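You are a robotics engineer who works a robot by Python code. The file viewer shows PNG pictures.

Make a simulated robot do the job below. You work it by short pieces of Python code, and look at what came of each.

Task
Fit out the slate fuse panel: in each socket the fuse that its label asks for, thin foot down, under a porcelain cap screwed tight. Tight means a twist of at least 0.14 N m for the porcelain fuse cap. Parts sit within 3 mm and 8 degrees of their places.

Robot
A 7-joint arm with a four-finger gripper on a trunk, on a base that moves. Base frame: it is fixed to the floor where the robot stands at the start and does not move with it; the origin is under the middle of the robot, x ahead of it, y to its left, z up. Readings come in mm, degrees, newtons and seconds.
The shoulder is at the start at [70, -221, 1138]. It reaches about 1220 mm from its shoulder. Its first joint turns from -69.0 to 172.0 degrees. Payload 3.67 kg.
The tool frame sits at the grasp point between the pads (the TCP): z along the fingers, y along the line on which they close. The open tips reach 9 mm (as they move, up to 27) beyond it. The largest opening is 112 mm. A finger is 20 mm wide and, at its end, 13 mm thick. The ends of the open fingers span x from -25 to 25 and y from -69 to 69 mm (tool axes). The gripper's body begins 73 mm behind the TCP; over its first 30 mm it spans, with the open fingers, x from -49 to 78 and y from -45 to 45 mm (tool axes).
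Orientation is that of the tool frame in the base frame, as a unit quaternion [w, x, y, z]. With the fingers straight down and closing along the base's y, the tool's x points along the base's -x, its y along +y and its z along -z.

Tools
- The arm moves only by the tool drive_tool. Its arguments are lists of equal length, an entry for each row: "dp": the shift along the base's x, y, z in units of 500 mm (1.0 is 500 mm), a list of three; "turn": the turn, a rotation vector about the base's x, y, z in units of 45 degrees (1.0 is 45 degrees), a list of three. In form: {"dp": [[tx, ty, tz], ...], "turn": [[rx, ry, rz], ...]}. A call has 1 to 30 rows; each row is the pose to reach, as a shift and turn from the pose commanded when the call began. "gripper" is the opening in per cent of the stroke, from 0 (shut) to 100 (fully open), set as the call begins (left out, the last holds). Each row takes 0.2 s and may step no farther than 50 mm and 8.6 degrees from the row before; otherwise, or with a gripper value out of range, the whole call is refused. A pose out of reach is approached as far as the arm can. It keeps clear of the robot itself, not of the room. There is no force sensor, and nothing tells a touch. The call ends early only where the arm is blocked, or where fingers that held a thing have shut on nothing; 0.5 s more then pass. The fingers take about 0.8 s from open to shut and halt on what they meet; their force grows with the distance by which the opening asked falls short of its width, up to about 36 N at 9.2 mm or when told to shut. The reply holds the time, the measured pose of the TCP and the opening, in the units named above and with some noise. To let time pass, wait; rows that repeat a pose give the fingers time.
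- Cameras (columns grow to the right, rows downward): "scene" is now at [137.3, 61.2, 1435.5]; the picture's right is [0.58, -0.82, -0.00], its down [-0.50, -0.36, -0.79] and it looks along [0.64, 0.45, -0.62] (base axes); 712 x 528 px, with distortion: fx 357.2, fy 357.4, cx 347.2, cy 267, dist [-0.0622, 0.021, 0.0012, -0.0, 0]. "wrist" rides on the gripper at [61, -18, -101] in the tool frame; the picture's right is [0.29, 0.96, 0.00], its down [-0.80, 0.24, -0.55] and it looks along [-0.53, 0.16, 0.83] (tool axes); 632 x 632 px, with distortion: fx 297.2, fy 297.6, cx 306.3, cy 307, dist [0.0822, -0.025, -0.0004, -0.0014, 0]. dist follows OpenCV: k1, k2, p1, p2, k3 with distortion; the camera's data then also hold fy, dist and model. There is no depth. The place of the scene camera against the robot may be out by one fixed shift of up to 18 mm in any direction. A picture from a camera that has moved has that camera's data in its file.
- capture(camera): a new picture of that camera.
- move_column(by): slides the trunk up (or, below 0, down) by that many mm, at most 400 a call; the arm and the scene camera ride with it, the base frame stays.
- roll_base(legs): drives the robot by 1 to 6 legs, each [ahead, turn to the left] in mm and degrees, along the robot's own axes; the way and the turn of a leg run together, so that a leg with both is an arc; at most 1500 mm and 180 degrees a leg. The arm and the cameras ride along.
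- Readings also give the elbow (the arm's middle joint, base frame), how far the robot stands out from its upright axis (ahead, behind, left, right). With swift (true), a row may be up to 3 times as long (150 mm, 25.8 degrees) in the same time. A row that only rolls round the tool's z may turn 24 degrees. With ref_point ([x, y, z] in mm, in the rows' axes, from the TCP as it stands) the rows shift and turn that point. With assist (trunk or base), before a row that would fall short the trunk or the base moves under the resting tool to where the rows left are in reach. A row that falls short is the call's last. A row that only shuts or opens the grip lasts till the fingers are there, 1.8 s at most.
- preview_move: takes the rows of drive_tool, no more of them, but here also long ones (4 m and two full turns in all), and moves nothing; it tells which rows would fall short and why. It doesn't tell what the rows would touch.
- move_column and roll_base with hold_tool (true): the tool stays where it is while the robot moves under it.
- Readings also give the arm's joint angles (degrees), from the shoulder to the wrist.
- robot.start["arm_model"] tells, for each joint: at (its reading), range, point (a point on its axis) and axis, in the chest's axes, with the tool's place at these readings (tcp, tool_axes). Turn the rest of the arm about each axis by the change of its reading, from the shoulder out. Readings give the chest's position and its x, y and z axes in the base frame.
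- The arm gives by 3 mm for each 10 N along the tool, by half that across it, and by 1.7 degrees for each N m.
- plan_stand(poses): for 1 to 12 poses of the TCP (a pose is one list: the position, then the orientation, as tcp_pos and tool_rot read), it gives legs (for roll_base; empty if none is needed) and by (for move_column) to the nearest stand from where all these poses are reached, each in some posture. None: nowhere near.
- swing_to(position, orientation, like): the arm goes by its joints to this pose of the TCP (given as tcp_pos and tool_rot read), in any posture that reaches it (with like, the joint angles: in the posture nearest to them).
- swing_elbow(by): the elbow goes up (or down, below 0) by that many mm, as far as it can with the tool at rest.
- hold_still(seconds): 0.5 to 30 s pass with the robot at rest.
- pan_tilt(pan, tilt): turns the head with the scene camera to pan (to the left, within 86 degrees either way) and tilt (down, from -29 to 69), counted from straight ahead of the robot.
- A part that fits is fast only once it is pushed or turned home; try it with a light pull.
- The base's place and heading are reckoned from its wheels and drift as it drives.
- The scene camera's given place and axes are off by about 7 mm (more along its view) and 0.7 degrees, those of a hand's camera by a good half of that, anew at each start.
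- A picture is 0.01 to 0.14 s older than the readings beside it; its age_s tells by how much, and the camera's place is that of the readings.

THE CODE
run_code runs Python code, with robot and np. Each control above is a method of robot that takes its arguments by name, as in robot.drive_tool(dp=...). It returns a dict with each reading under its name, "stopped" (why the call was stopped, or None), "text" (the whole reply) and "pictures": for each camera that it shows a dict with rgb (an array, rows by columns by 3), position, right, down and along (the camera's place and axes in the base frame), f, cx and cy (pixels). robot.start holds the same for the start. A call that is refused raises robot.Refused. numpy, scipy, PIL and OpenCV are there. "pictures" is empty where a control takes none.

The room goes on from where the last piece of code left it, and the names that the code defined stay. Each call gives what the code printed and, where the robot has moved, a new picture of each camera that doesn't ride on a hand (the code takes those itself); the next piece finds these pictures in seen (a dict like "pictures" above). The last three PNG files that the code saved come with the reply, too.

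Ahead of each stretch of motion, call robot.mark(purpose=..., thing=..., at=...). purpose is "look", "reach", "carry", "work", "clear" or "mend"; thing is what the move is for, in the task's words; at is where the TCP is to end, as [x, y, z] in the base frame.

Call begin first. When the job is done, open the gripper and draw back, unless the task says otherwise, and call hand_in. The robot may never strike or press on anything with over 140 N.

Request:
begin()

```text
The code runs in /workdir/runs/start0.
clock: 0.0
tcp_pos: [587.0, -244.7, 1149.4]
tool_rot: [0.0, 0.0, 1.0, -0.001]
grip_width: 112.3
joint angles: [168.6, 22.8, 13.1, 119.5, -29.5, -57.4, 26.3]
elbow: [197.9, -414.3, 1602.6]
trunk travel left (down, up): [-586.0, 254.0]
robot x, y, heading: [1.5, 3.4, 0.0]
stands out: [653.0, 280.0, 300.0, 501.0]
chest position: [-0.0, 0.1, 1138.0]
chest axes: [[1.0, 0.0, -0.0001], [0.0, 1.0, 0.0004], [0.0001, -0.0004, 1.0]]
head pan, tilt: [35.3, 38.1]
at 0 s; pictures: scene
```

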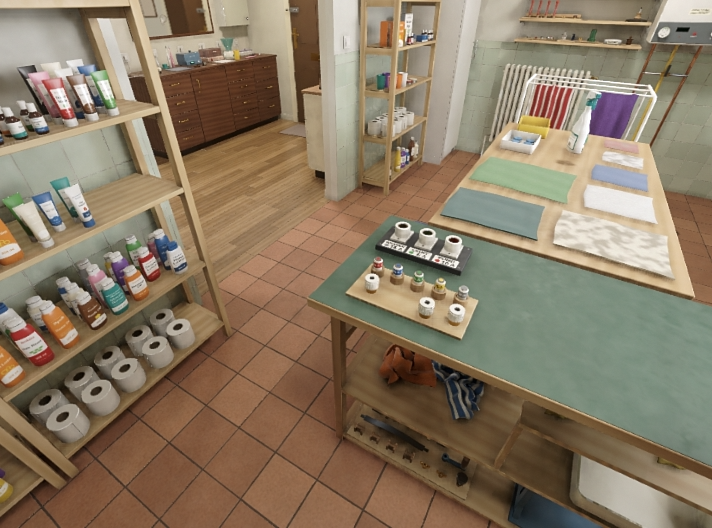

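```python
import cv2, json
from PIL import Image
s=robot.start
print({k:v for k,v in s.items() if k not in('pictures','text')})
p=s['pictures']['scene']; print({k:v for k,v in p.items() if k!='rgb'})
def crop(p,box,sc,name):
    im=Image.fromarray(p['rgb']).crop(box); im=im.resize((im.width*sc,im.height*sc),Image.LANCZOS); im.save(name)
crop(p,(330,200,500,350),6,'a.png')
w=robot.capture(camera='wrist'); pw=w['pictures']['wrist']; print({k:v for k,v in pw.items() if k!='rgb'}); Image.fromarray(pw['rgb']).save('b.png')
```

```text
{'stopped': None, 'clock': 0.0, 'tcp_pos': [587.0, -244.7, 1149.4], 'tool_rot': [0.0, 0.0, 1.0, -0.001], 'grip_width': 112.3, 'joint angles': [168.6, 22.8, 13.1, 119.5, -29.5, -57.4, 26.3], 'elbow': [197.9, -414.3, 1602.6], 'trunk travel left (down, up)': [-586.0, 254.0], 'robot x, y, heading': [1.5, 3.4, 0.0], 'stands out': [653.0, 280.0, 300.0, 501.0], 'chest position': [-0.0, 0.1, 1138.0], 'chest axes': [[1.0, 0.0, -0.0001], [0.0, 1.0, 0.0004], [0.0001, -0.0004, 1.0]], 'head pan, tilt': [35.3, 38.1], 'arm_model': {'at': [168.58, 22.8, 13.12, 119.53, -29.52, -57.4, 26.26], 'range': [[-66.0, 170.0], [-23.0, 147.0], [-147.0, 147.0], [2.0, 144.0], [-164.0, 164.0], [-115.0, 115.0], [-172.0, 172.0]], 'point': [[69.9, -135.7, 0.1], [69.9, -221.0, 0.2], [98.3, -281.4, 141.2], [200.2, -414.7, 466.3], [339.6, -366.0, 410.4], [586.4, -244.3, 234.8], [586.4, -244.3, 179.8]], 'axis': [[0.0, -1.0, 0.0004], [0.9802, -0.0001, -0.1978], [0.1824, -0.3871, 0.9038], [-0.1478, 0.898, 0.4145], [0.7559, 0.3728, -0.5381], [0.4429, -0.8966, 0.001], [0.0011, -0.0006, -1.0]], 'slides': [False, False, False, False, False, False, False], 'tcp': [586.6, -244.4, 13.3], 'tool_axes': [[-1.0, -0.0006, -0.0011], [-0.0006, 1.0, -0.0006], [0.0011, -0.0006, -1.0]]}}
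{'position': array([ 137.3,   61.2, 1435.5]), 'right': array([ 5.778e-01, -8.162e-01, -4.000e-04]), 'down': array([-0.5038, -0.3563, -0.7869]), 'along': array([ 0.6421,  0.4549, -0.6171]), 'f': 357.2, 'cx': 347.2, 'cy': 267.0, 'fy': 357.4, 'dist': array([-0.0622,  0.021 ,  0.0012, -0.    ,  0.    ]), 'model': 'radial', 'age_s': 0.028}
{'position': array([ 524.5, -262.5, 1250. ]), 'right': array([-2.889e-01,  9.573e-01, -2.000e-04]), 'down': array([0.797 , 0.2406, 0.554 ]), 'along': array([ 0.5304,  0.1599, -0.8325]), 'f': 297.2, 'cx': 306.3, 'cy': 307.0, 'fy': 297.6, 'dist': array([ 0.0822, -0.025 , -0.0004, -0.0014,  0.    ]), 'model': 'radial', 'age_s': 0.016}
at 0 s; pictures: a.png, b.png
```

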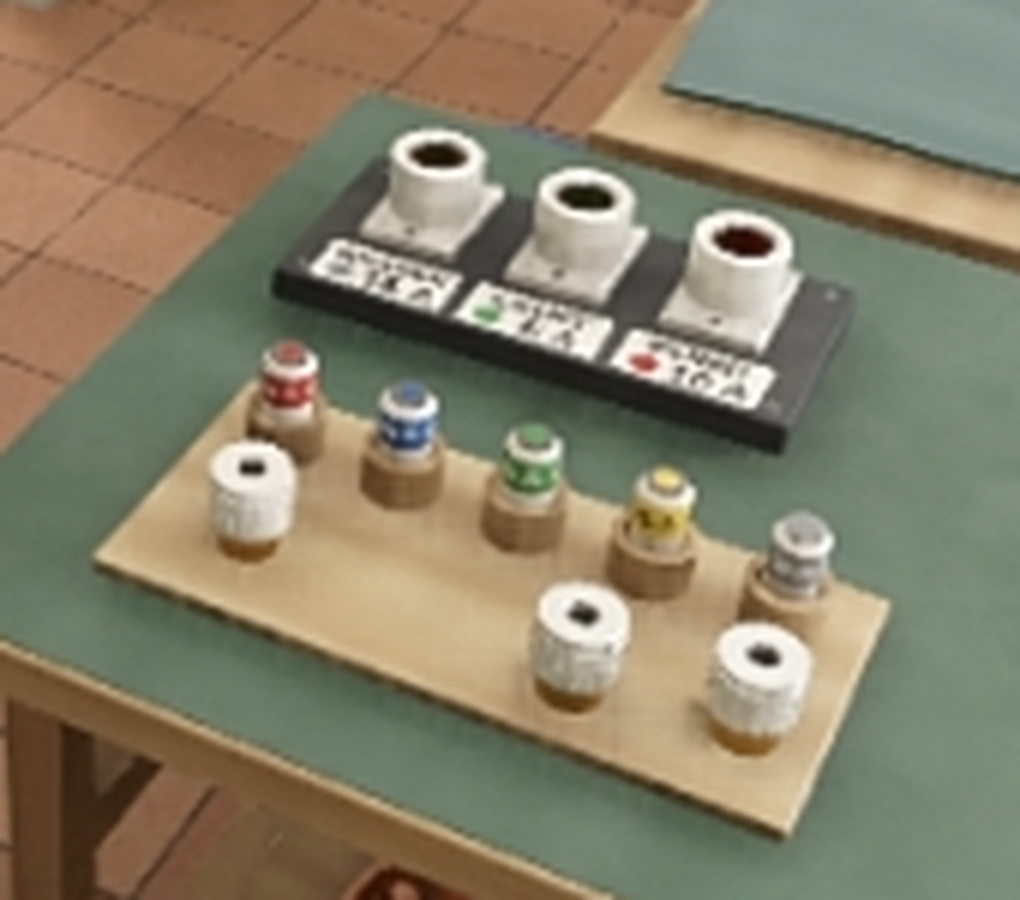

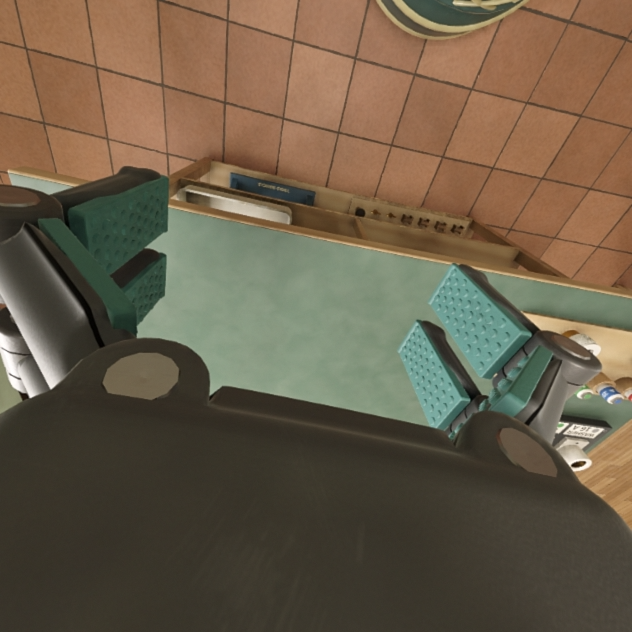

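```python
from scipy.spatial.transform import Rotation as Rot
def Kmat(p): return np.array([[p['f'],0,p['cx']],[0,p.get('fy',p['f']),p['cy']],[0,0,1.]])
def Rc(p): return np.array([p['right'],p['down'],p['along']]).T
def ray(p,uv):
    xy=cv2.undistortPointsIter(np.array([[uv]],float),Kmat(p),np.array(p['dist'],float),None,None,(3,100,1e-9))[0,0]
    d=Rc(p)@np.array([xy[0],xy[1],1.]); return np.array(p['position'],float),d/np.linalg.norm(d)
def onz(p,uv,z):
    o,d=ray(p,uv); return o+d*(z-o[2])/d[2]
def proj(p,X):
    X=np.atleast_2d(np.array(X,float)); c=(X-np.array(p['position']))@Rc(p)
    return cv2.projectPoints(c,np.zeros(3),np.zeros(3),Kmat(p),np.array(p['dist'],float))[0][:,0]
def tri(obs):
    A=np.zeros((3,3));b=np.zeros(3)
    for p,uv in obs:
        o,d=ray(p,uv);M=np.eye(3)-np.outer(d,d);A+=M;b+=M@o
    X=np.linalg.solve(A,b)
    return X,[np.round(proj(p,X)[0]-uv,1) for p,uv in obs]
np.set_printoptions(precision=1,suppress=True)
p0=p;pw0=pw
print(tri([(p0,(330+437/6-.5,200+155/6-.5)),(pw0,(579,463))]))
crop(pw0,(500,290,632,490),5,'b.png')
for z in (800,850,900):
    print(z,[onz(p0,uv,z) for uv in [(308,297),(391,215),(711,463),(346,292),(461,338),(478,300)]])
print(robot.start['text'])
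```

```text
(array([951.1, 442.3, 896.3]), [array([ 0.1, -0.4]), array([-0.3, -0.7])])
800 [array([636.2, 539.9, 800. ]), array([1132.5,  575.5,  800. ]), array([ 714.5, -307.3,  800. ]), array([709.2, 470.3, 800. ]), array([733.6, 160.9, 800. ]), array([881.7, 172. , 800. ])]
850 [array([596.9, 502.3, 850. ]), array([1054.2,  535.1,  850. ]), array([ 669.1, -278.3,  850. ]), array([664.2, 438.1, 850. ]), array([686.7, 153. , 850. ]), array([823.1, 163.3, 850. ])]
900 [array([557.7, 464.6, 900. ]), array([975.9, 494.6, 900. ]), array([ 623.7, -249.3,  900. ]), array([619.2, 405.9, 900. ]), array([639.7, 145.2, 900. ]), array([764.5, 154.6, 900. ])]
clock: 0.0
tcp_pos: [587.0, -244.7, 1149.4]
tool_rot: [0.0, 0.0, 1.0, -0.001]
grip_width: 112.3
joint angles: [168.6, 22.8, 13.1, 119.5, -29.5, -57.4, 26.3]
elbow: [197.9, -414.3, 1602.6]
trunk travel left (down, up): [-586.0, 254.0]
robot x, y, heading: [1.5, 3.4, 0.0]
stands out: [653.0, 280.0, 300.0, 501.0]
chest position: [-0.0, 0.1, 1138.0]
chest axes: [[1.0, 0.0, -0.0001], [0.0, 1.0, 0.0004], [0.0001, -0.0004, 1.0]]
head pan, tilt: [35.3, 38.1]
at 0 s; pictures: b.png
```

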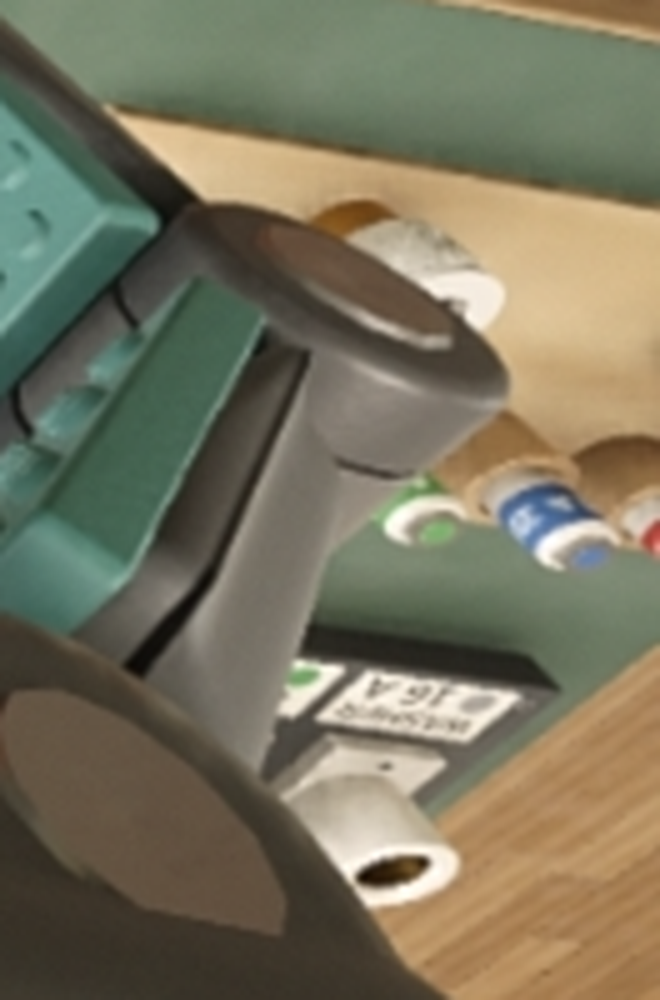

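```python
def S(u,v): return (330+u/6-.5,200+v/6-.5)
def W(u,v): return (500+u/5-.5,290+v/5-.5)
print('sock',tri([(p0,S(437,155)),(pw0,W(392,870))]))
print('green',tri([(p0,S(535,436)),(pw0,W(438,530))]))
print('blue',tri([(p0,S(410,393)),(pw0,W(590,553))]))
print('panel corner',tri([(p0,S(272,268)),(pw0,W(560,688))]))
print('floor thing',[onz(pw0,uv,0) for uv in [(450,38),(380,5),(525,2)]],[onz(pw0,uv,200) for uv in [(450,38),(380,5),(525,2)]])
for z in (800,820,840):
    print(z,[onz(p0,uv,z) for uv in [(308,297),(711,463)]],[onz(pw0,uv,z) for uv in [(170,205),(631,296)]])
for n,uv,z in [('red',S(291,353),880),('green',S(535,436),880),('grey',S(805,527),880),('c1',S(252,467),875),('c2',S(583,613),875),('c3',S(762,655),875),('s1',S(437,155),896),('s2',S(587,196),896),('s3',S(743,241),896)]:
    print(n,onz(p0,uv,z))
q=[0,0,1,0]
print(robot.plan_stand(poses=[[951,442,900]+q,[951,442,1000]+q,[720,200,870]+q,[720,430,870]+q]))
```

```text
sock (array([954.3, 443.7, 894.8]), [array([ 0.1, -0.6]), array([-0.3, -1. ])])
green (array([783.4, 307.4, 895.8]), [array([ 0. , -0.4]), array([-0.2, -0.6])])
blue (array([777.8, 361.7, 896.4]), [array([ 0. , -0.2]), array([-0.2, -0.4])])
panel corner (array([874.2, 485.8, 856.2]), [array([ 0.1, -0.4]), array([-0.3, -0.7])])
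floor thing [array([251.8, 114.1,   0. ]), array([ 246.9, -120.7,    0. ]), array([125.1, 279.2,   0. ])] [array([295.5,  53.9, 200. ]), array([ 291.4, -143.4,  200. ]), array([189. , 192.5, 200. ])]
800 [array([636.2, 539.9, 800. ]), array([ 714.5, -307.3,  800. ])] [array([ 698.3, -416.6,  800. ]), array([632.1, 341.2, 800. ])]
820 [array([620.5, 524.9, 820. ]), array([ 696.3, -295.7,  820. ])] [array([ 690.6, -409.8,  820. ]), array([627.3, 314.4, 820. ])]
840 [array([604.8, 509.8, 840. ]), array([ 678.2, -284.1,  840. ])] [array([ 682.9, -402.9,  840. ]), array([622.5, 287.5, 840. ])]
red [791.4 426.4 880. ]
green [800.8 314.  880. ]
grey [810.9 201.  880. ]
c1 [721.4 402.  875. ]
c2 [720.7 253.5 875. ]
c3 [738.5 189.1 875. ]
s1 [949.3 441.6 896. ]
s2 [957.9 366.8 896. ]
s3 [964.7 292.3 896. ]
{'stopped': None, 'text': 'legs: [[0.0, 45.0], [318.2, 0.0], [0.0, -45.0]]\nby: 100.0', 'legs': [[0.0, 45.0], [318.2, 0.0], [0.0, -45.0]], 'by': 100.0, 'pictures': {}}
at 0 s; pictures: scene
```

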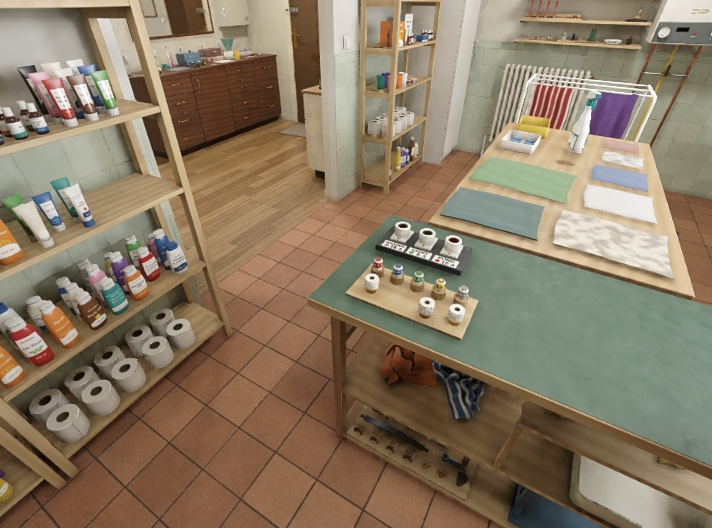

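```python
robot.mark(purpose='reach',thing='fuses on the board',at=[717,335,1149])
r=robot.roll_base(legs=[[160,48]]); print(r['text'])
r=robot.pan_tilt(pan=-26,tilt=42); print(r['text'])
def cap(c):
    r=robot.capture(camera=c); p=r['pictures'][c]; p['tcp']=np.array(r.get('tcp_pos',[np.nan]*3)); p['rot']=r.get('tool_rot'); p['grip']=r.get('grip_width'); return p
p1=cap('scene'); pw1=cap('wrist')
print({k:v for k,v in pw1.items() if k!='rgb'})
print(proj(p1,[[830,320,880]]))
crop(p1,(240,170,460,370),5,'a.png'); crop(pw1,(0,0,632,632),2,'b.png')
```

```text
clock: 2.6
tcp_pos: [724.8, 317.4, 1149.5]
tool_rot: [-0.001, -0.393, 0.92, 0.0]
grip_width: 112.3
joint angles: [168.6, 22.8, 13.1, 119.5, -29.5, -57.4, 26.2]
elbow: [582.6, -80.2, 1604.6]
trunk travel left (down, up): [-586.0, 254.0]
robot x, y, heading: [143.3, 61.3, 46.2]
stands out: [653.0, 280.0, 300.0, 501.0]
chest position: [142.6, 59.3, 1137.4]
chest axes: [[0.6906, 0.7232, 0.0002], [-0.7232, 0.6906, 0.0007], [0.0003, -0.0006, 1.0]]
head pan, tilt: [35.3, 38.1]
clock: 4.3
tcp_pos: [724.8, 317.9, 1149.3]
tool_rot: [0.0, -0.395, 0.919, 0.0]
grip_width: 112.3
joint angles: [168.5, 22.8, 13.1, 119.5, -29.5, -57.4, 26.2]
elbow: [582.6, -80.2, 1604.6]
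trunk travel left (down, up): [-586.0, 254.0]
robot x, y, heading: [143.3, 61.3, 46.2]
stands out: [653.0, 280.0, 300.0, 501.0]
chest position: [142.6, 59.7, 1137.4]
chest axes: [[0.6906, 0.7232, -0.0001], [-0.7232, 0.6906, 0.0004], [0.0004, -0.0002, 1.0]]
head pan, tilt: [-25.9, 41.9]
{'position': array([ 695.4,  260.2, 1251.6]), 'right': array([-0.9,  0.5, -0. ]), 'down': array([0.4, 0.7, 0.6]), 'along': array([ 0.3,  0.5, -0.8]), 'f': 297.2, 'cx': 306.3, 'cy': 307.0, 'fy': 297.6, 'dist': array([ 0.1, -0. , -0. , -0. ,  0. ]), 'model': 'radial', 'age_s': 0.022, 'tcp': array([nan, nan, nan]), 'rot': None, 'grip': None}
[[355.6 274. ]]
at 4 s; pictures: scene, a.png, b.png
```

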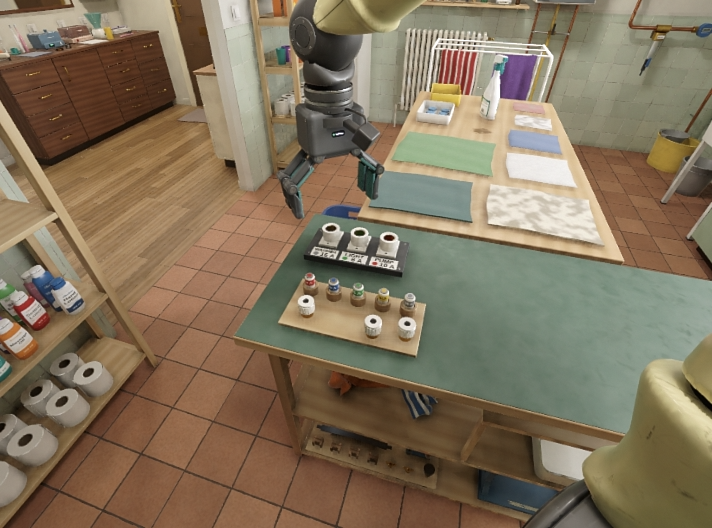

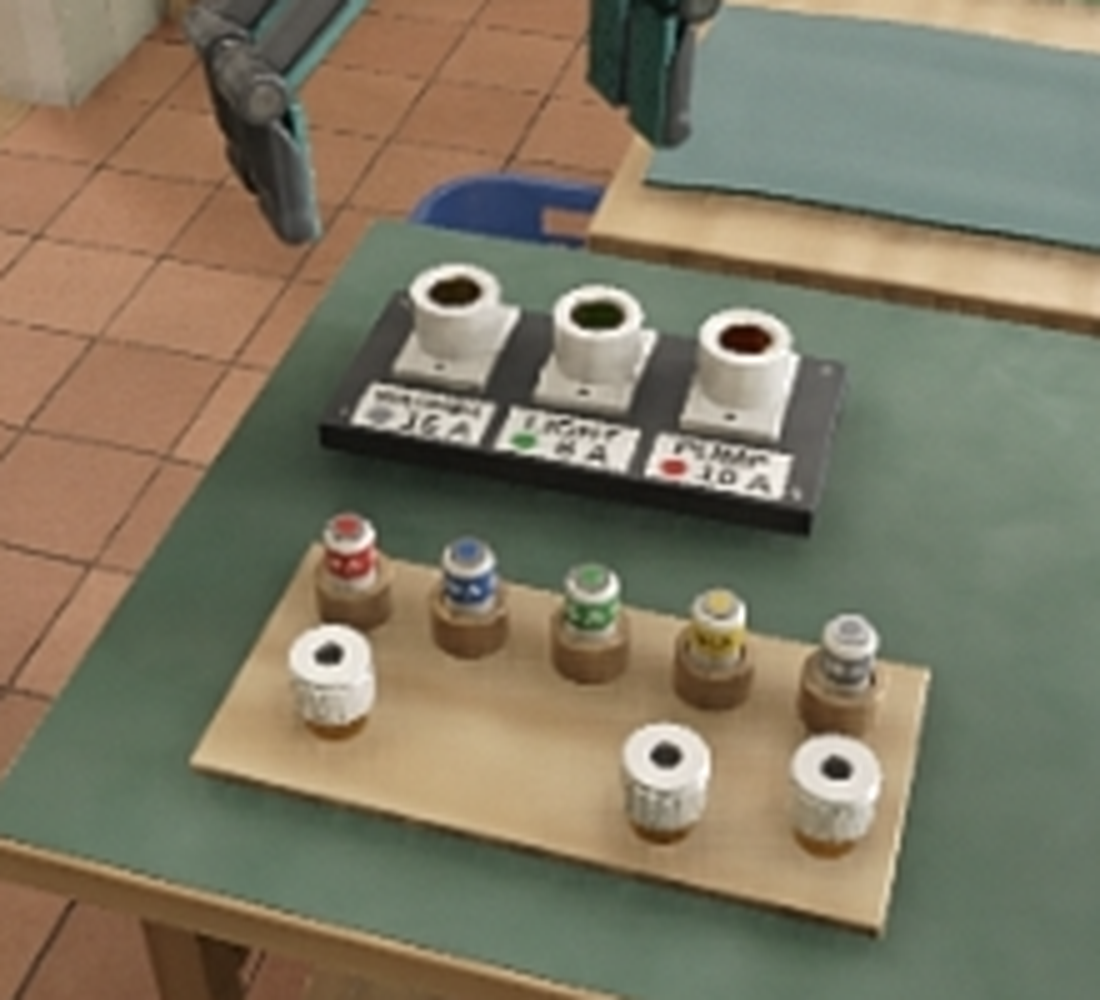

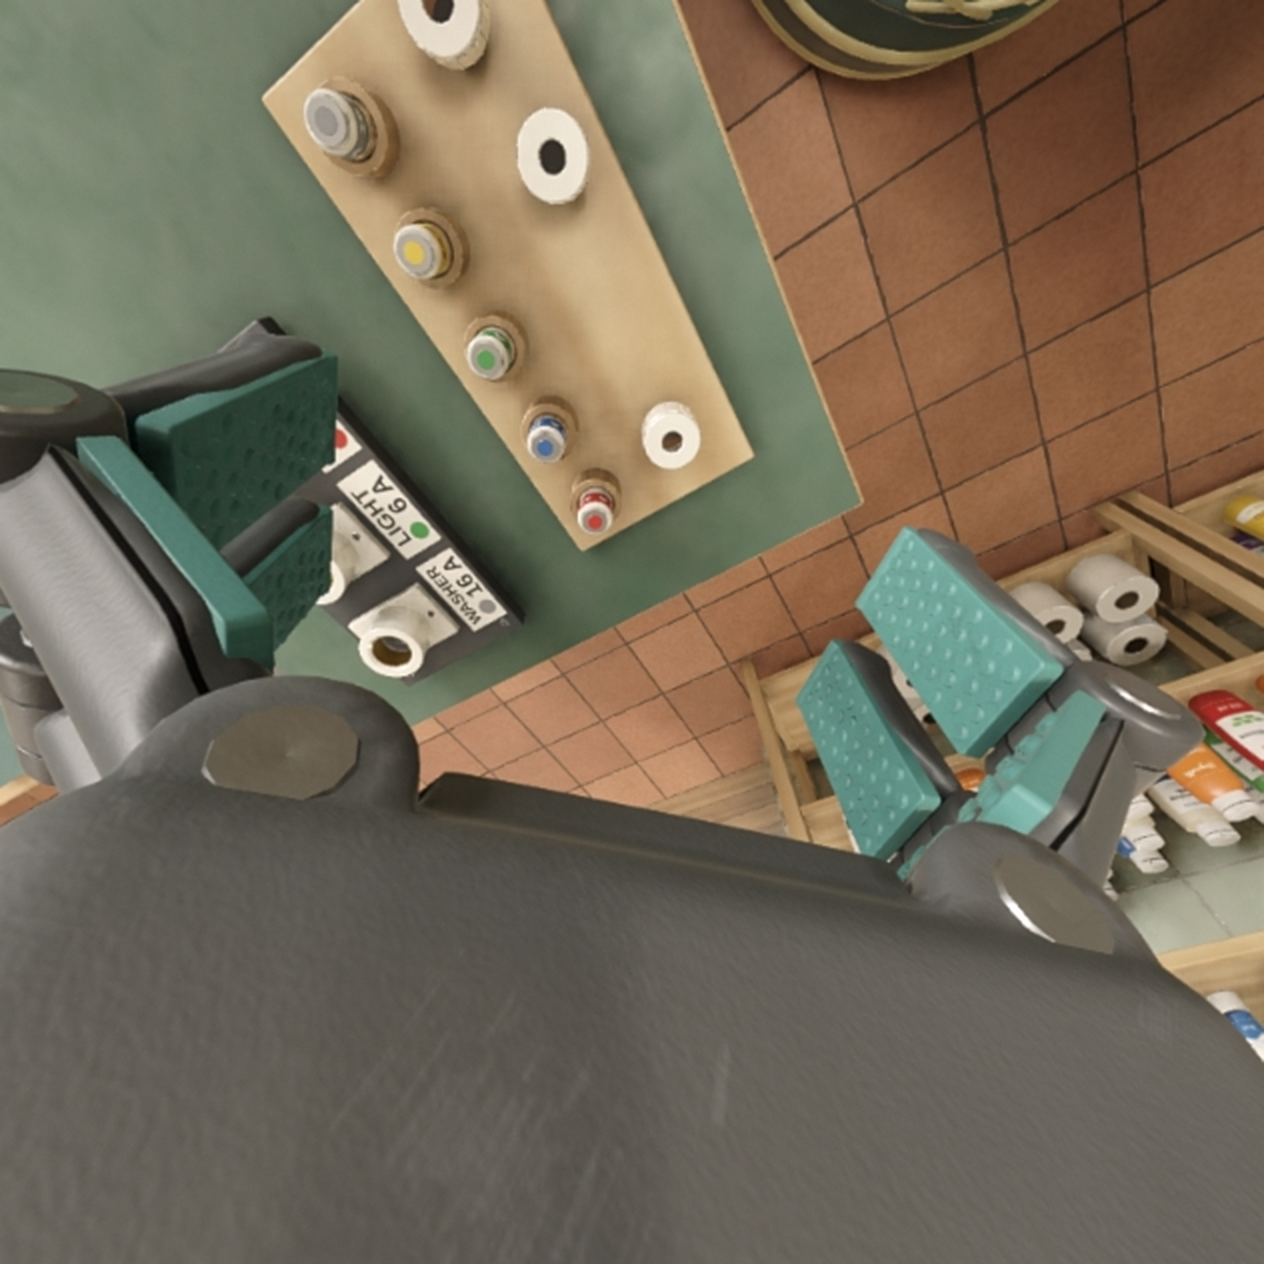

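```python
np.set_printoptions(precision=2,suppress=True,linewidth=160)
def S(u,v): return (240+u/5-.5,170+v/5-.5)
def W(u,v): return (u/2-.5,v/2-.5)
pts={'red':((347,526),(595,522)),'blue':((468,550),(544,447)),'green':((591,575),(485,359)),'yellow':((718,601),(413,253)),'grey':((851,627),(325,121)),
'c1':((329,653),(672,441)),'c2':((666,756),(552,157)),'c3':((837,767),(438,2)),'s1':((455,290),(391,651)),'b1':((192,765),(753,456)),'b2':((929,669),(262,99)),'b3':((316,546),(583,550)),'pc':((321,425),(523,622))}
for k,(a,b) in pts.items(): print(k,tri([(p1,S(*a)),(pw1,W(*b))]))
print(onz(p1,S(597,314),895),onz(p1,S(745,338),895))
print(robot.capture(camera='wrist').keys())
crop(pw1,(130,20,330,290),5,'a.png')
```

```text
red (array([781.78, 408.3 , 889.32]), [array([1.7, 0.7]), array([1.7, 2.5])])
blue (array([785.17, 350.74, 891.54]), [array([2.3, 0.5]), array([2.8, 3.3])])
green (array([787.67, 294.39, 894.71]), [array([2.8, 0.1]), array([4.3, 4.1])])
yellow (array([790.64, 238.94, 897.38]), [array([ 3.1, -0.5]), array([6.1, 5.1])])
grey (array([793.14, 183.73, 900.68]), [array([ 3. , -0.9]), array([7.6, 5.9])])
c1 (array([714.77, 384.84, 883.96]), [array([2.2, 0.8]), array([2.2, 3.2])])
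c2 (array([711.12, 236.67, 887.5 ]), [array([ 3.1, -0.2]), array([5. , 5.7])])
c3 (array([727.98, 173.07, 889.96]), [array([ 3.1, -0.7]), array([6.7, 6.9])])
s1 (array([978.66, 438.77, 876.67]), [array([1.3, 0.5]), array([1.4, 1.8])])
b1 (array([671.25, 433.05, 840.98]), [array([1.5, 0.7]), array([1.2, 2.2])])
b2 (array([829.76, 151.76, 849.88]), [array([ 2.6, -0.9]), array([6.7, 4.7])])
b3 (array([814.23, 445.12, 836.03]), [array([1.1, 0.5]), array([1. , 1.5])])
pc (array([888.82, 478.01, 843.29]), [array([0.9, 0.5]), array([0.7, 1.2])])
[961.75 357.89 895.  ] [968.48 283.   895.  ]
dict_keys(['stopped', 'text', 'taken', 'pictures'])
at 4 s; pictures: a.png
```

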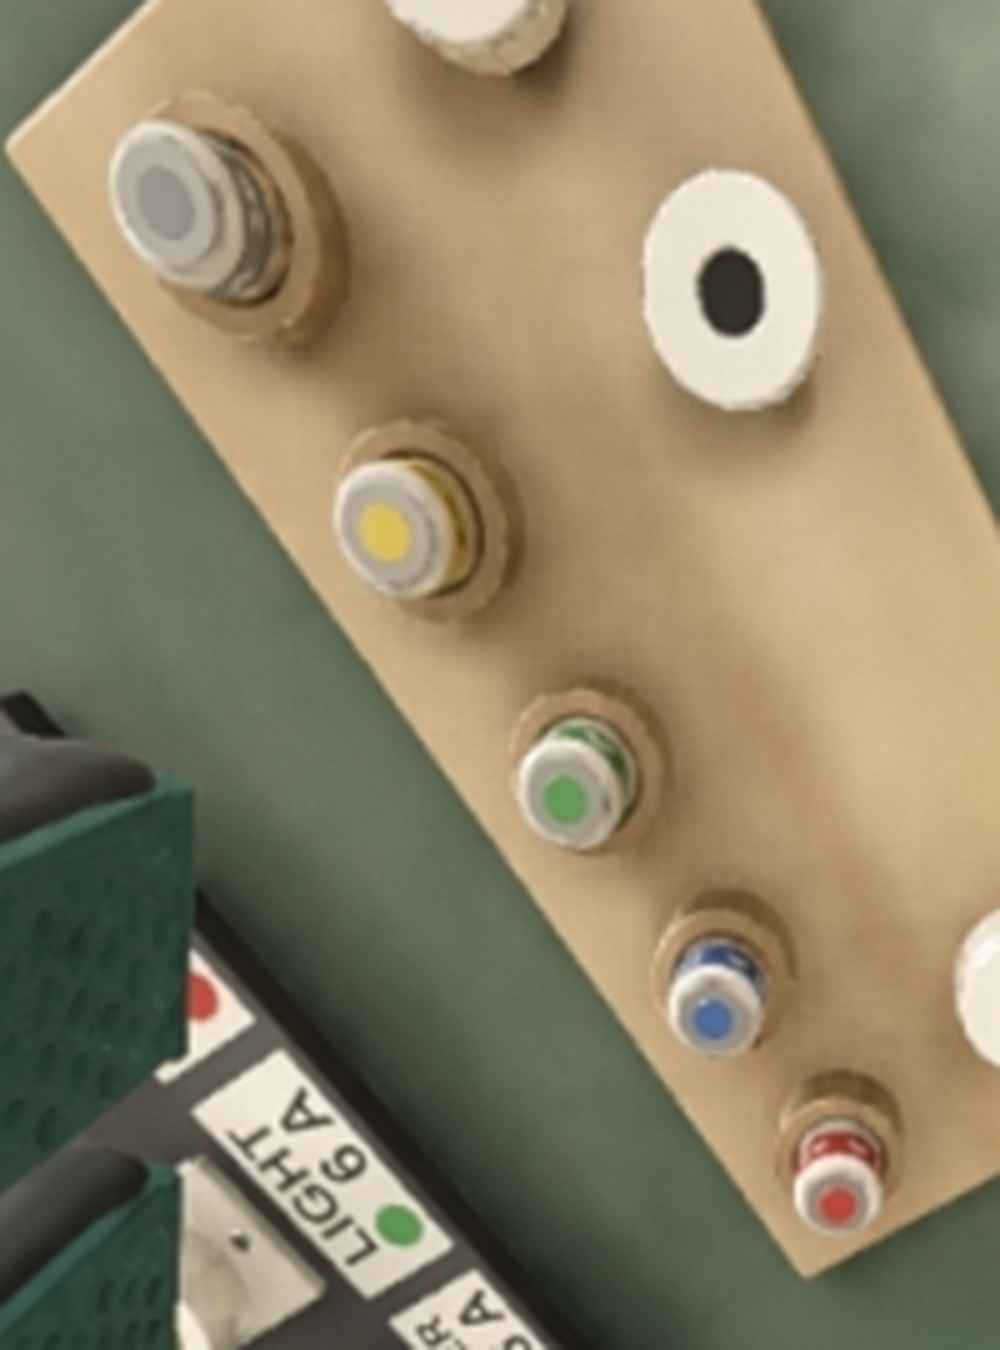

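```python
R0=Rot.from_quat([0,1,0,0])
def Ry(yaw): return Rot.from_euler('z',yaw,degrees=True)*R0
def q2R(q): return Rot.from_quat([q[1],q[2],q[3],q[0]])
def yawtilt(q):
    M=(q2R(q)*R0.inv()).as_matrix(); return np.degrees(np.arctan2(M[1,0],M[0,0])),np.degrees(M[:2,2])
cmd=np.array([724.8,317.7,1149.4,46.4]); last=r; log=[]
def rep(r):
    y,t=yawtilt(r['tool_rot'])
    print('t',r['clock'],'cmd',cmd,'tcp',r['tcp_pos'],'yaw %.2f'%y,'tilt',t,'grip',r['grip_width'],'J',r['joint angles'],'stop',r['stopped'])
def rows_of(P): 
    P=np.array(P,float); d=P-cmd
    return (d[:,:3]/500).tolist(),[[0,0,a/45] for a in d[:,3]]
def send(P,grip=None):
    global cmd,last
    dp,tn=rows_of(P); kw={} if grip is None else {'gripper':grip/112*100}
    r=robot.drive_tool(dp=dp,turn=tn,**kw); cmd=np.array(P[-1],float); last=r; log.append((cmd.copy(),{k:v for k,v in r.items() if k!='pictures'})); rep(r)
    if r['stopped']: print(r['text'])
    return r
def path(wps,v=40,w=7.5,rnd=25):
    P=[cmd.copy()]+[np.array(x,float) for x in wps]
    D=[P[0]]
    for i in range(1,len(P)-1):
        a,b,c=P[i-1],P[i],P[i+1]
        la=np.linalg.norm((b-a)[:3]); lc=np.linalg.norm((c-b)[:3])
        A=b+(a-b)*min(rnd/max(la,1e-6),.5); C=b+(c-b)*min(rnd/max(lc,1e-6),.5)
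        for t in np.linspace(0,1,12): D.append((1-t)**2*A+2*t*(1-t)*b+t*t*C)
    D.append(P[-1]); D=np.array(D); d=np.diff(D,axis=0)
    s=np.r_[0,np.cumsum(np.maximum(np.linalg.norm(d[:,:3],axis=1)/v,abs(d[:,3])/w)+1e-9)]
    n=1
    while True:
        wt=np.array([min(1,(i+.8)/2.2,(n-i-.2)/2.2) for i in range(n)])
        if wt.sum()>=s[-1]: break
        n+=1
    u=np.cumsum(wt)/wt.sum()*s[-1]
    return np.array([np.interp(u,s,D[:,k]) for k in range(4)]).T
def go(wps,grip=None,**k): return send(path(wps,**k),grip)
V={}
def shot(name,n=4,cam='wrist'):
    ps=[robot.capture(camera=cam)['pictures'][cam] for _ in range(n)]
    p=dict(ps[-1])
    p['rgb']=np.mean([q['rgb'] for q in ps],0).round().astype(np.uint8)
    for k in('position','right','down','along'): p[k]=np.mean([q[k] for q in ps],0)
    U,_,Vt=np.linalg.svd(Rc(p)); M=U@Vt; p['right'],p['down'],p['along']=M.T
    p['sd']=np.std([q['position'] for q in ps],0)
    p['cmd']=cmd.copy(); p['tcp']=np.array(last['tcp_pos']); p['rot']=last['tool_rot']; p['grip']=last['grip_width']; V[name]=p
    return p
def show(p,name='b.png',box=(0,0,632,440),sc=2): crop(p,box,sc,name)
a=shot('w1'); print(a['position'],a['sd'])
robot.mark(purpose='reach',thing='6 A fuse (green)',at=[788,294,895])
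r=go([[797,295,1040,5]]); print(r['text'], r['pictures'].keys())
a=shot('w2'); print(a['position'],a['sd']); show(a)
```

```text
[ 695.4  260.2 1251.6] [0. 0. 0.]
t 6.4 cmd [ 797.  295. 1040.    5.] tcp [796.5, 293.7, 1043.0] yaw 5.04 tilt [ 0.23 -0.1 ] grip 112.3 J [160.0, 15.9, -0.4, 118.8, -22.2, -42.6, 52.1] stop None
clock: 6.4
tcp_pos: [796.5, 293.7, 1043.0]
tool_rot: [-0.002, -0.044, 0.999, 0.001]
grip_width: 112.3
joint angles: [160.0, 15.9, -0.4, 118.8, -22.2, -42.6, 52.1]
elbow: [598.2, 9.9, 1597.2]
joints allow a turn about the tool's z of: [140.0, -260.0]
trunk travel left (down, up): [-586.0, 254.0]
robot x, y, heading: [143.3, 61.3, 46.2]
stands out: [689.0, 280.0, 300.0, 439.0]
chest position: [142.4, 59.8, 1137.2]
chest axes: [[0.6906, 0.7232, 0.0], [-0.7232, 0.6906, 0.0002], [0.0002, -0.0001, 1.0]]
head pan, tilt: [-25.9, 41.9] dict_keys([])
[ 736.9  271.7 1142.9] [0. 0. 0.]
at 6 s; pictures: scene, b.png
```

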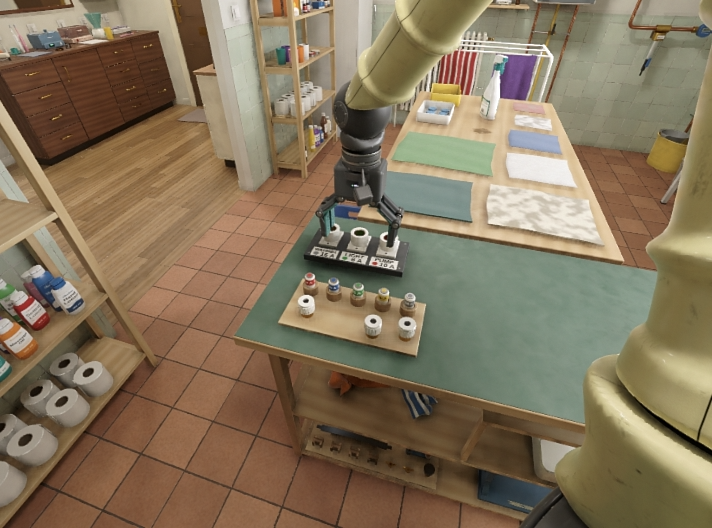

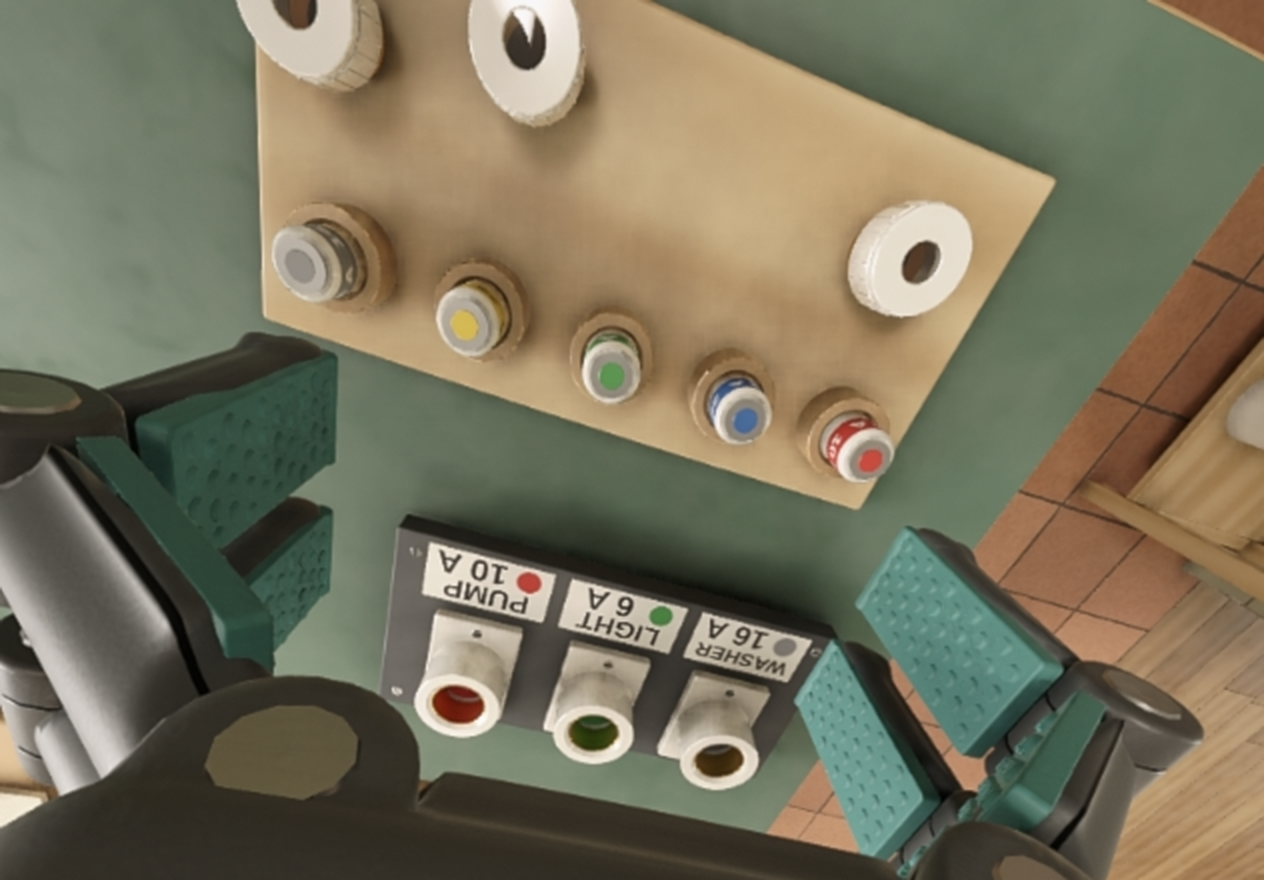

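```python
from scipy.ndimage import map_coordinates, gaussian_filter, gaussian_filter1d
from scipy.optimize import least_squares
def circ(c,r,n=72,a0=0,a1=360):
    t=np.radians(np.linspace(a0,a1,n,endpoint=False)); return np.c_[c[0]+r*np.cos(t),c[1]+r*np.sin(t),np.full(n,c[2])]
def norm_xy(p,UV): return cv2.undistortPointsIter(np.array(UV,float).reshape(-1,1,2),Kmat(p),np.array(p['dist'],float),None,None,(3,100,1e-9))[:,0]
def backz(p,UV,z):
    xy=norm_xy(p,UV); d=np.c_[xy,np.ones(len(xy))]@Rc(p).T; o=np.array(p['position']); return o+d*((z-o[2])/d[:,2])[:,None]
def edges(p,c,r,win=3,sign=0,a0=0,a1=360,n=72):
    U=proj(p,circ(c,r,n,a0,a1)); U2=proj(p,circ(c,r,n,a0+.5,a1+.5)); T=U2-U; N=np.c_[T[:,1],-T[:,0]]; N/=np.linalg.norm(N,axis=1)[:,None]
    N*=np.sign(np.sum(N*(U-proj(p,c)),1))[:,None]
    s=np.arange(-win-1,win+1.01,.1); Q=U[:,None]+s[None,:,None]*N[:,None]
    I=np.stack([map_coordinates(p['rgb'][...,k].astype(float),[Q[...,1],Q[...,0]],order=3,mode='nearest') for k in range(3)],-1)
    G=gaussian_filter1d(I,4,axis=1,order=1)*10
    g=np.linalg.norm(G,axis=2) if sign==0 else sign*G.sum(2)/1.73
    g=g[:,10:-10]; s=s[10:-10]; i=g.argmax(1); m=g.max(1)
    E=U+s[i][:,None]*N
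    ok=(i>0)&(i<len(s)-1)&(m>6)&(E.min(1)>2)&(E.max(1)<629)
    return E[ok]
def fitc(p,c,r,sign=0,wins=(3,2,1.5),fixr=False,**k):
    c=np.array(c,float)
    for w in wins:
        E=edges(p,c,r,w,sign,**k); X=backz(p,E,c[2])[:,:2]; r0=r
        f=lambda x:np.linalg.norm(X-x[:2],axis=1)-(r0 if fixr else x[2])
        o=least_squares(f,[c[0],c[1],r],loss='cauchy',f_scale=.25); c[:2]=o.x[:2]; r=r0 if fixr else o.x[2]
    e=f(o.x); return c,r,E[abs(e)<max(.3,2.5*np.median(abs(e)))],np.median(abs(e))
def overlay(p,circs=(),pts=(),box=(0,0,632,440),sc=2,name='b.png'):
    im=np.array(Image.fromarray(p['rgb']).crop(box).resize(((box[2]-box[0])*sc,(box[3]-box[1])*sc),Image.LANCZOS))
    f=lambda U:((np.array(U)-box[:2]+.5)*sc-.5)
    for c,r in circs:
        for u in f(proj(p,circ(c,r,48))): cv2.circle(im,tuple(int(round(x)) for x in u),1,(255,0,255),-1)
    for E in pts:
        for u in f(E): cv2.circle(im,tuple(int(round(x)) for x in u),1,(0,0,255),-1)
    Image.fromarray(im).save(name)
man={'w1':{'red':(595,522),'blue':(544,447),'green':(485,359),'yellow':(413,253),'grey':(325,121),'c1':(672,441),'c2':(552,157),'s1':(391,651)},
'w2':{'red':(870,461),'blue':(746,420),'green':(611,375),'yellow':(464,324),'grey':(299,264),'c1':(920,261),'c2':(525,38),'s1':(719,760),'s2':(594,733),'s3':(457,705)}}
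for k in man['w1']: print(k,tri([(V[v],W(*man[v][k])) for v in man]))
OBS={}
for v in man:
    cs=[];Es=[]
    for k,uv in man[v].items():
        rr=4.5 if k[0] not in 'cs' else (19 if k[0]=='c' else 22)
        c,r_,E,e=fitc(V[v],onz(V[v],W(*uv),892),rr,sign=0 if rr<5 else -1,wins=(2,1.5,1.5) if rr<5 else (3,2,1.5))
        print(v,k,c,round(r_,2),len(E),round(e,2)); OBS[v,k]=E; Es.append(E)
    overlay(V[v],pts=Es,box=(100,0,520,410),sc=3,name=v+'.png')
```

```text
red (array([774.66, 392.5 , 917.4 ]), [array([ 0.3, -0.6]), array([0. , 1.1])])
blue (array([773.54, 333.75, 940.5 ]), [array([ 0.1, -0.4]), array([0.2, 0.6])])
green (array([775.21, 285.18, 948.86]), [array([0.5, 0.8]), array([-1.2, -0.4])])
yellow (array([786.51, 235.43, 917.66]), [array([1.8, 0.4]), array([-1.9,  1.3])])
grey (array([792.7 , 180.2 , 907.91]), [array([ 2. , -0.1]), array([-1.4,  2.1])])
c1 (array([714.01, 371.48, 908.9 ]), [array([ 0. , -0.3]), array([0.2, 0.5])])
c2 (array([711.8 , 233.56, 906.75]), [array([1.1, 1. ]), array([-2.1,  0.1])])
s1 (array([960.4 , 425.55, 898.69]), [array([1.2, 0.1]), array([-1.2,  0.6])])
w1 red [781.37 403.37 892.  ] 4.56 61 0.13
w1 blue [785.74 346.52 892.  ] 4.73 63 0.11
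w1 green [790.06 289.87 892.  ] 4.8 71 0.1
w1 yellow [794.54 232.77 892.  ] 4.75 72 0.07
w1 grey [798.48 176.15 892.  ] 5.02 72 0.07
w1 c1 [715.11 377.67 892.  ] 16.81 45 0.12
w1 c2 [712.97 231.4  892.  ] 16.75 56 0.18
w1 s1 [968.14 429.43 892.  ] 23.0 61 0.17
w2 red [778.01 405.86 892.  ] 4.77 56 0.08
w2 blue [782.35 348.32 892.  ] 4.9 68 0.08
w2 green [786.68 290.7  892.  ] 4.97 67 0.08
w2 yellow [791.24 232.7  892.  ] 4.81 60 0.11
w2 grey [795.3  175.29 892.  ] 5.05 72 0.07
w2 c1 [712.63 377.66 892.  ] 17.68 50 0.23
w2 c2 [712.31 235.36 892.  ] 16.1 30 0.13
w2 s1 [967.49 432.04 892.  ] 23.32 66 0.18
w2 s2 [974.43 353.55 892.  ] 23.32 66 0.15
w2 s3 [981.64 275.   892.  ] 23.2 59 0.14
at 6 s; pictures: w1.png, w2.png
```

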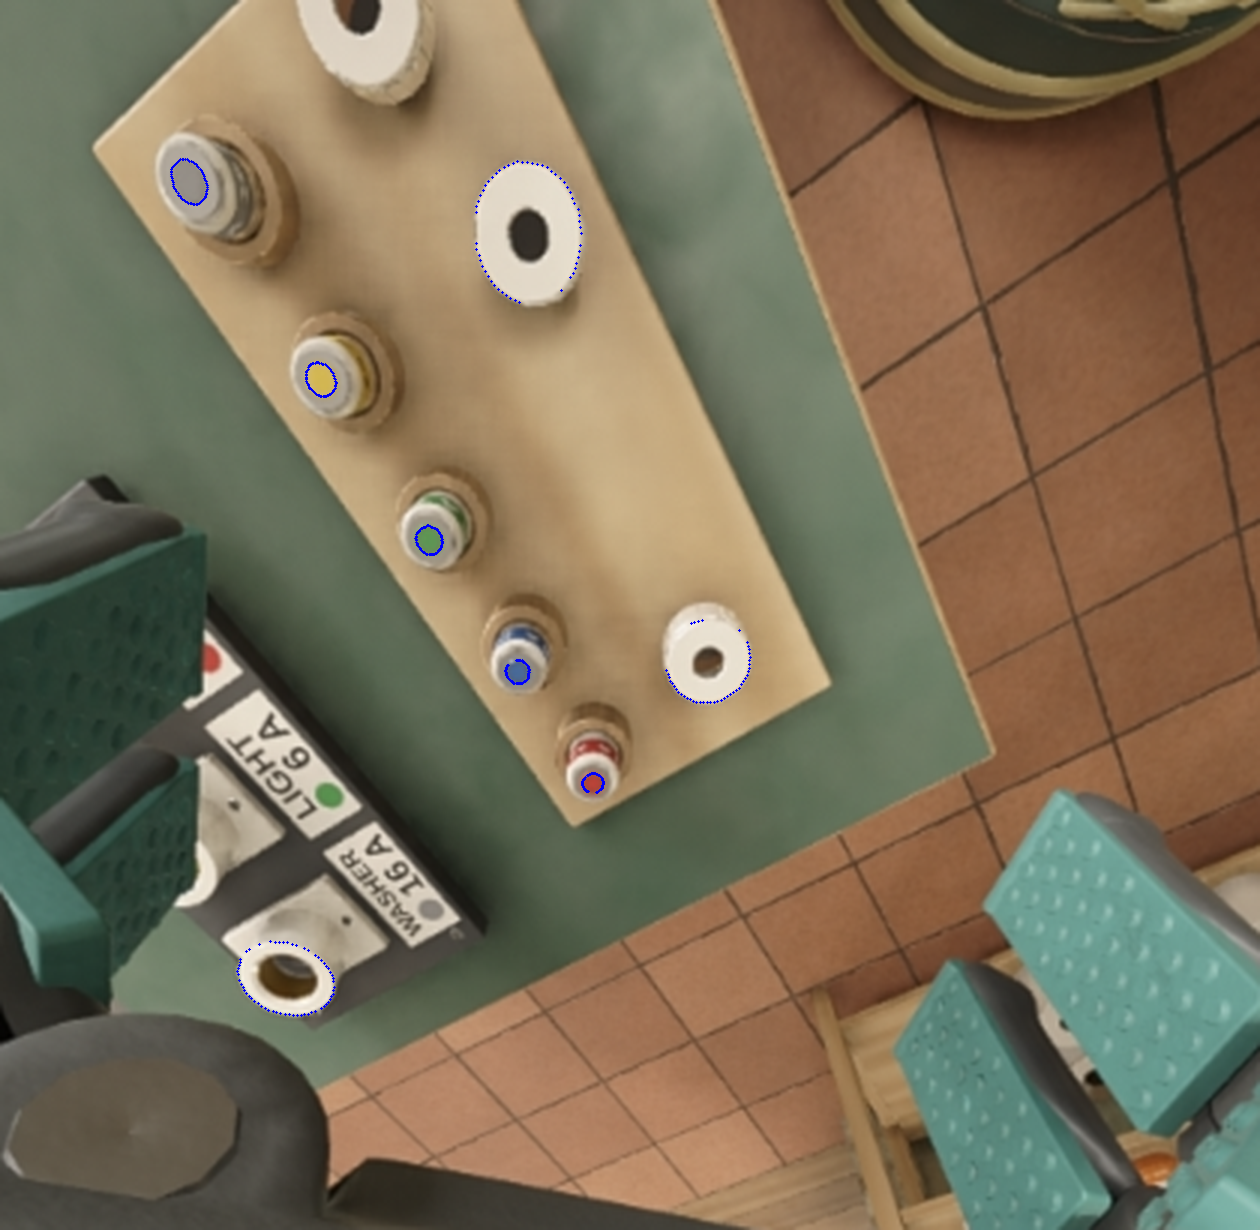

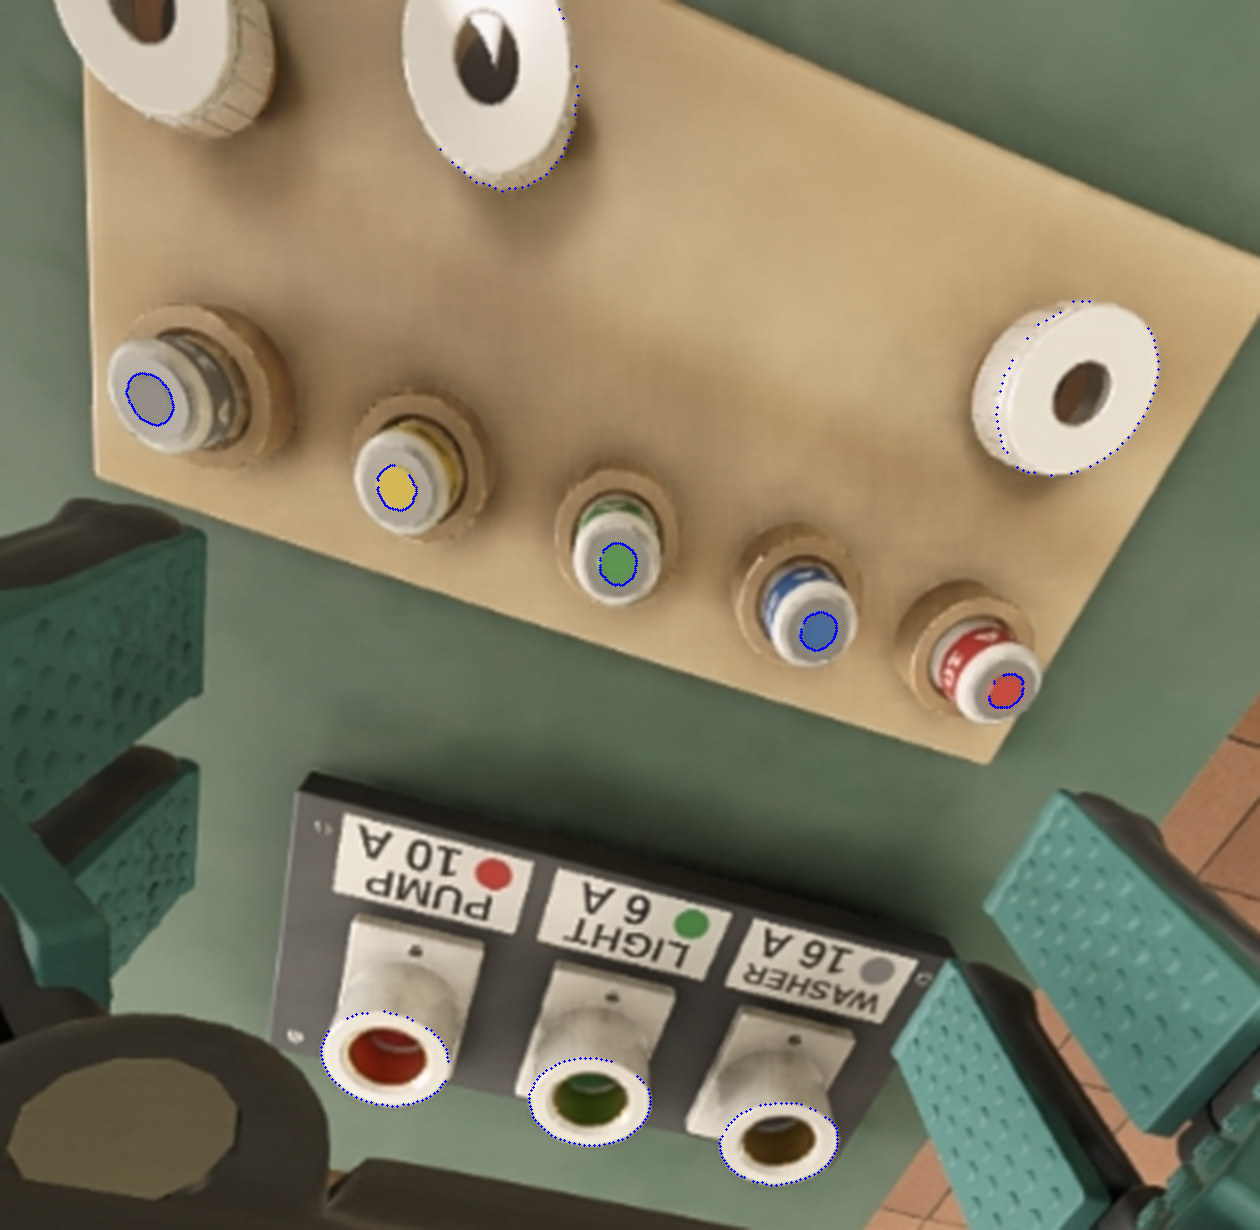

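```python
r=go([[786,291,948,5]],grip=44)
a=shot('w3'); print(a['position']); show(a)
b=shot('sc3',cam='scene'); crop(b,(280,190,440,360),6,'a.png')
```

```text
t 7.7 cmd [786. 291. 948.   5.] tcp [784.4, 289.2, 948.4] yaw 5.04 tilt [0.23 0.01] grip 43.8 J [152.1, 14.7, -1.5, 122.4, -24.2, -31.1, 54.0] stop None
[ 725.4  266.1 1049.1]
at 8 s; pictures: scene, b.png, a.png
```

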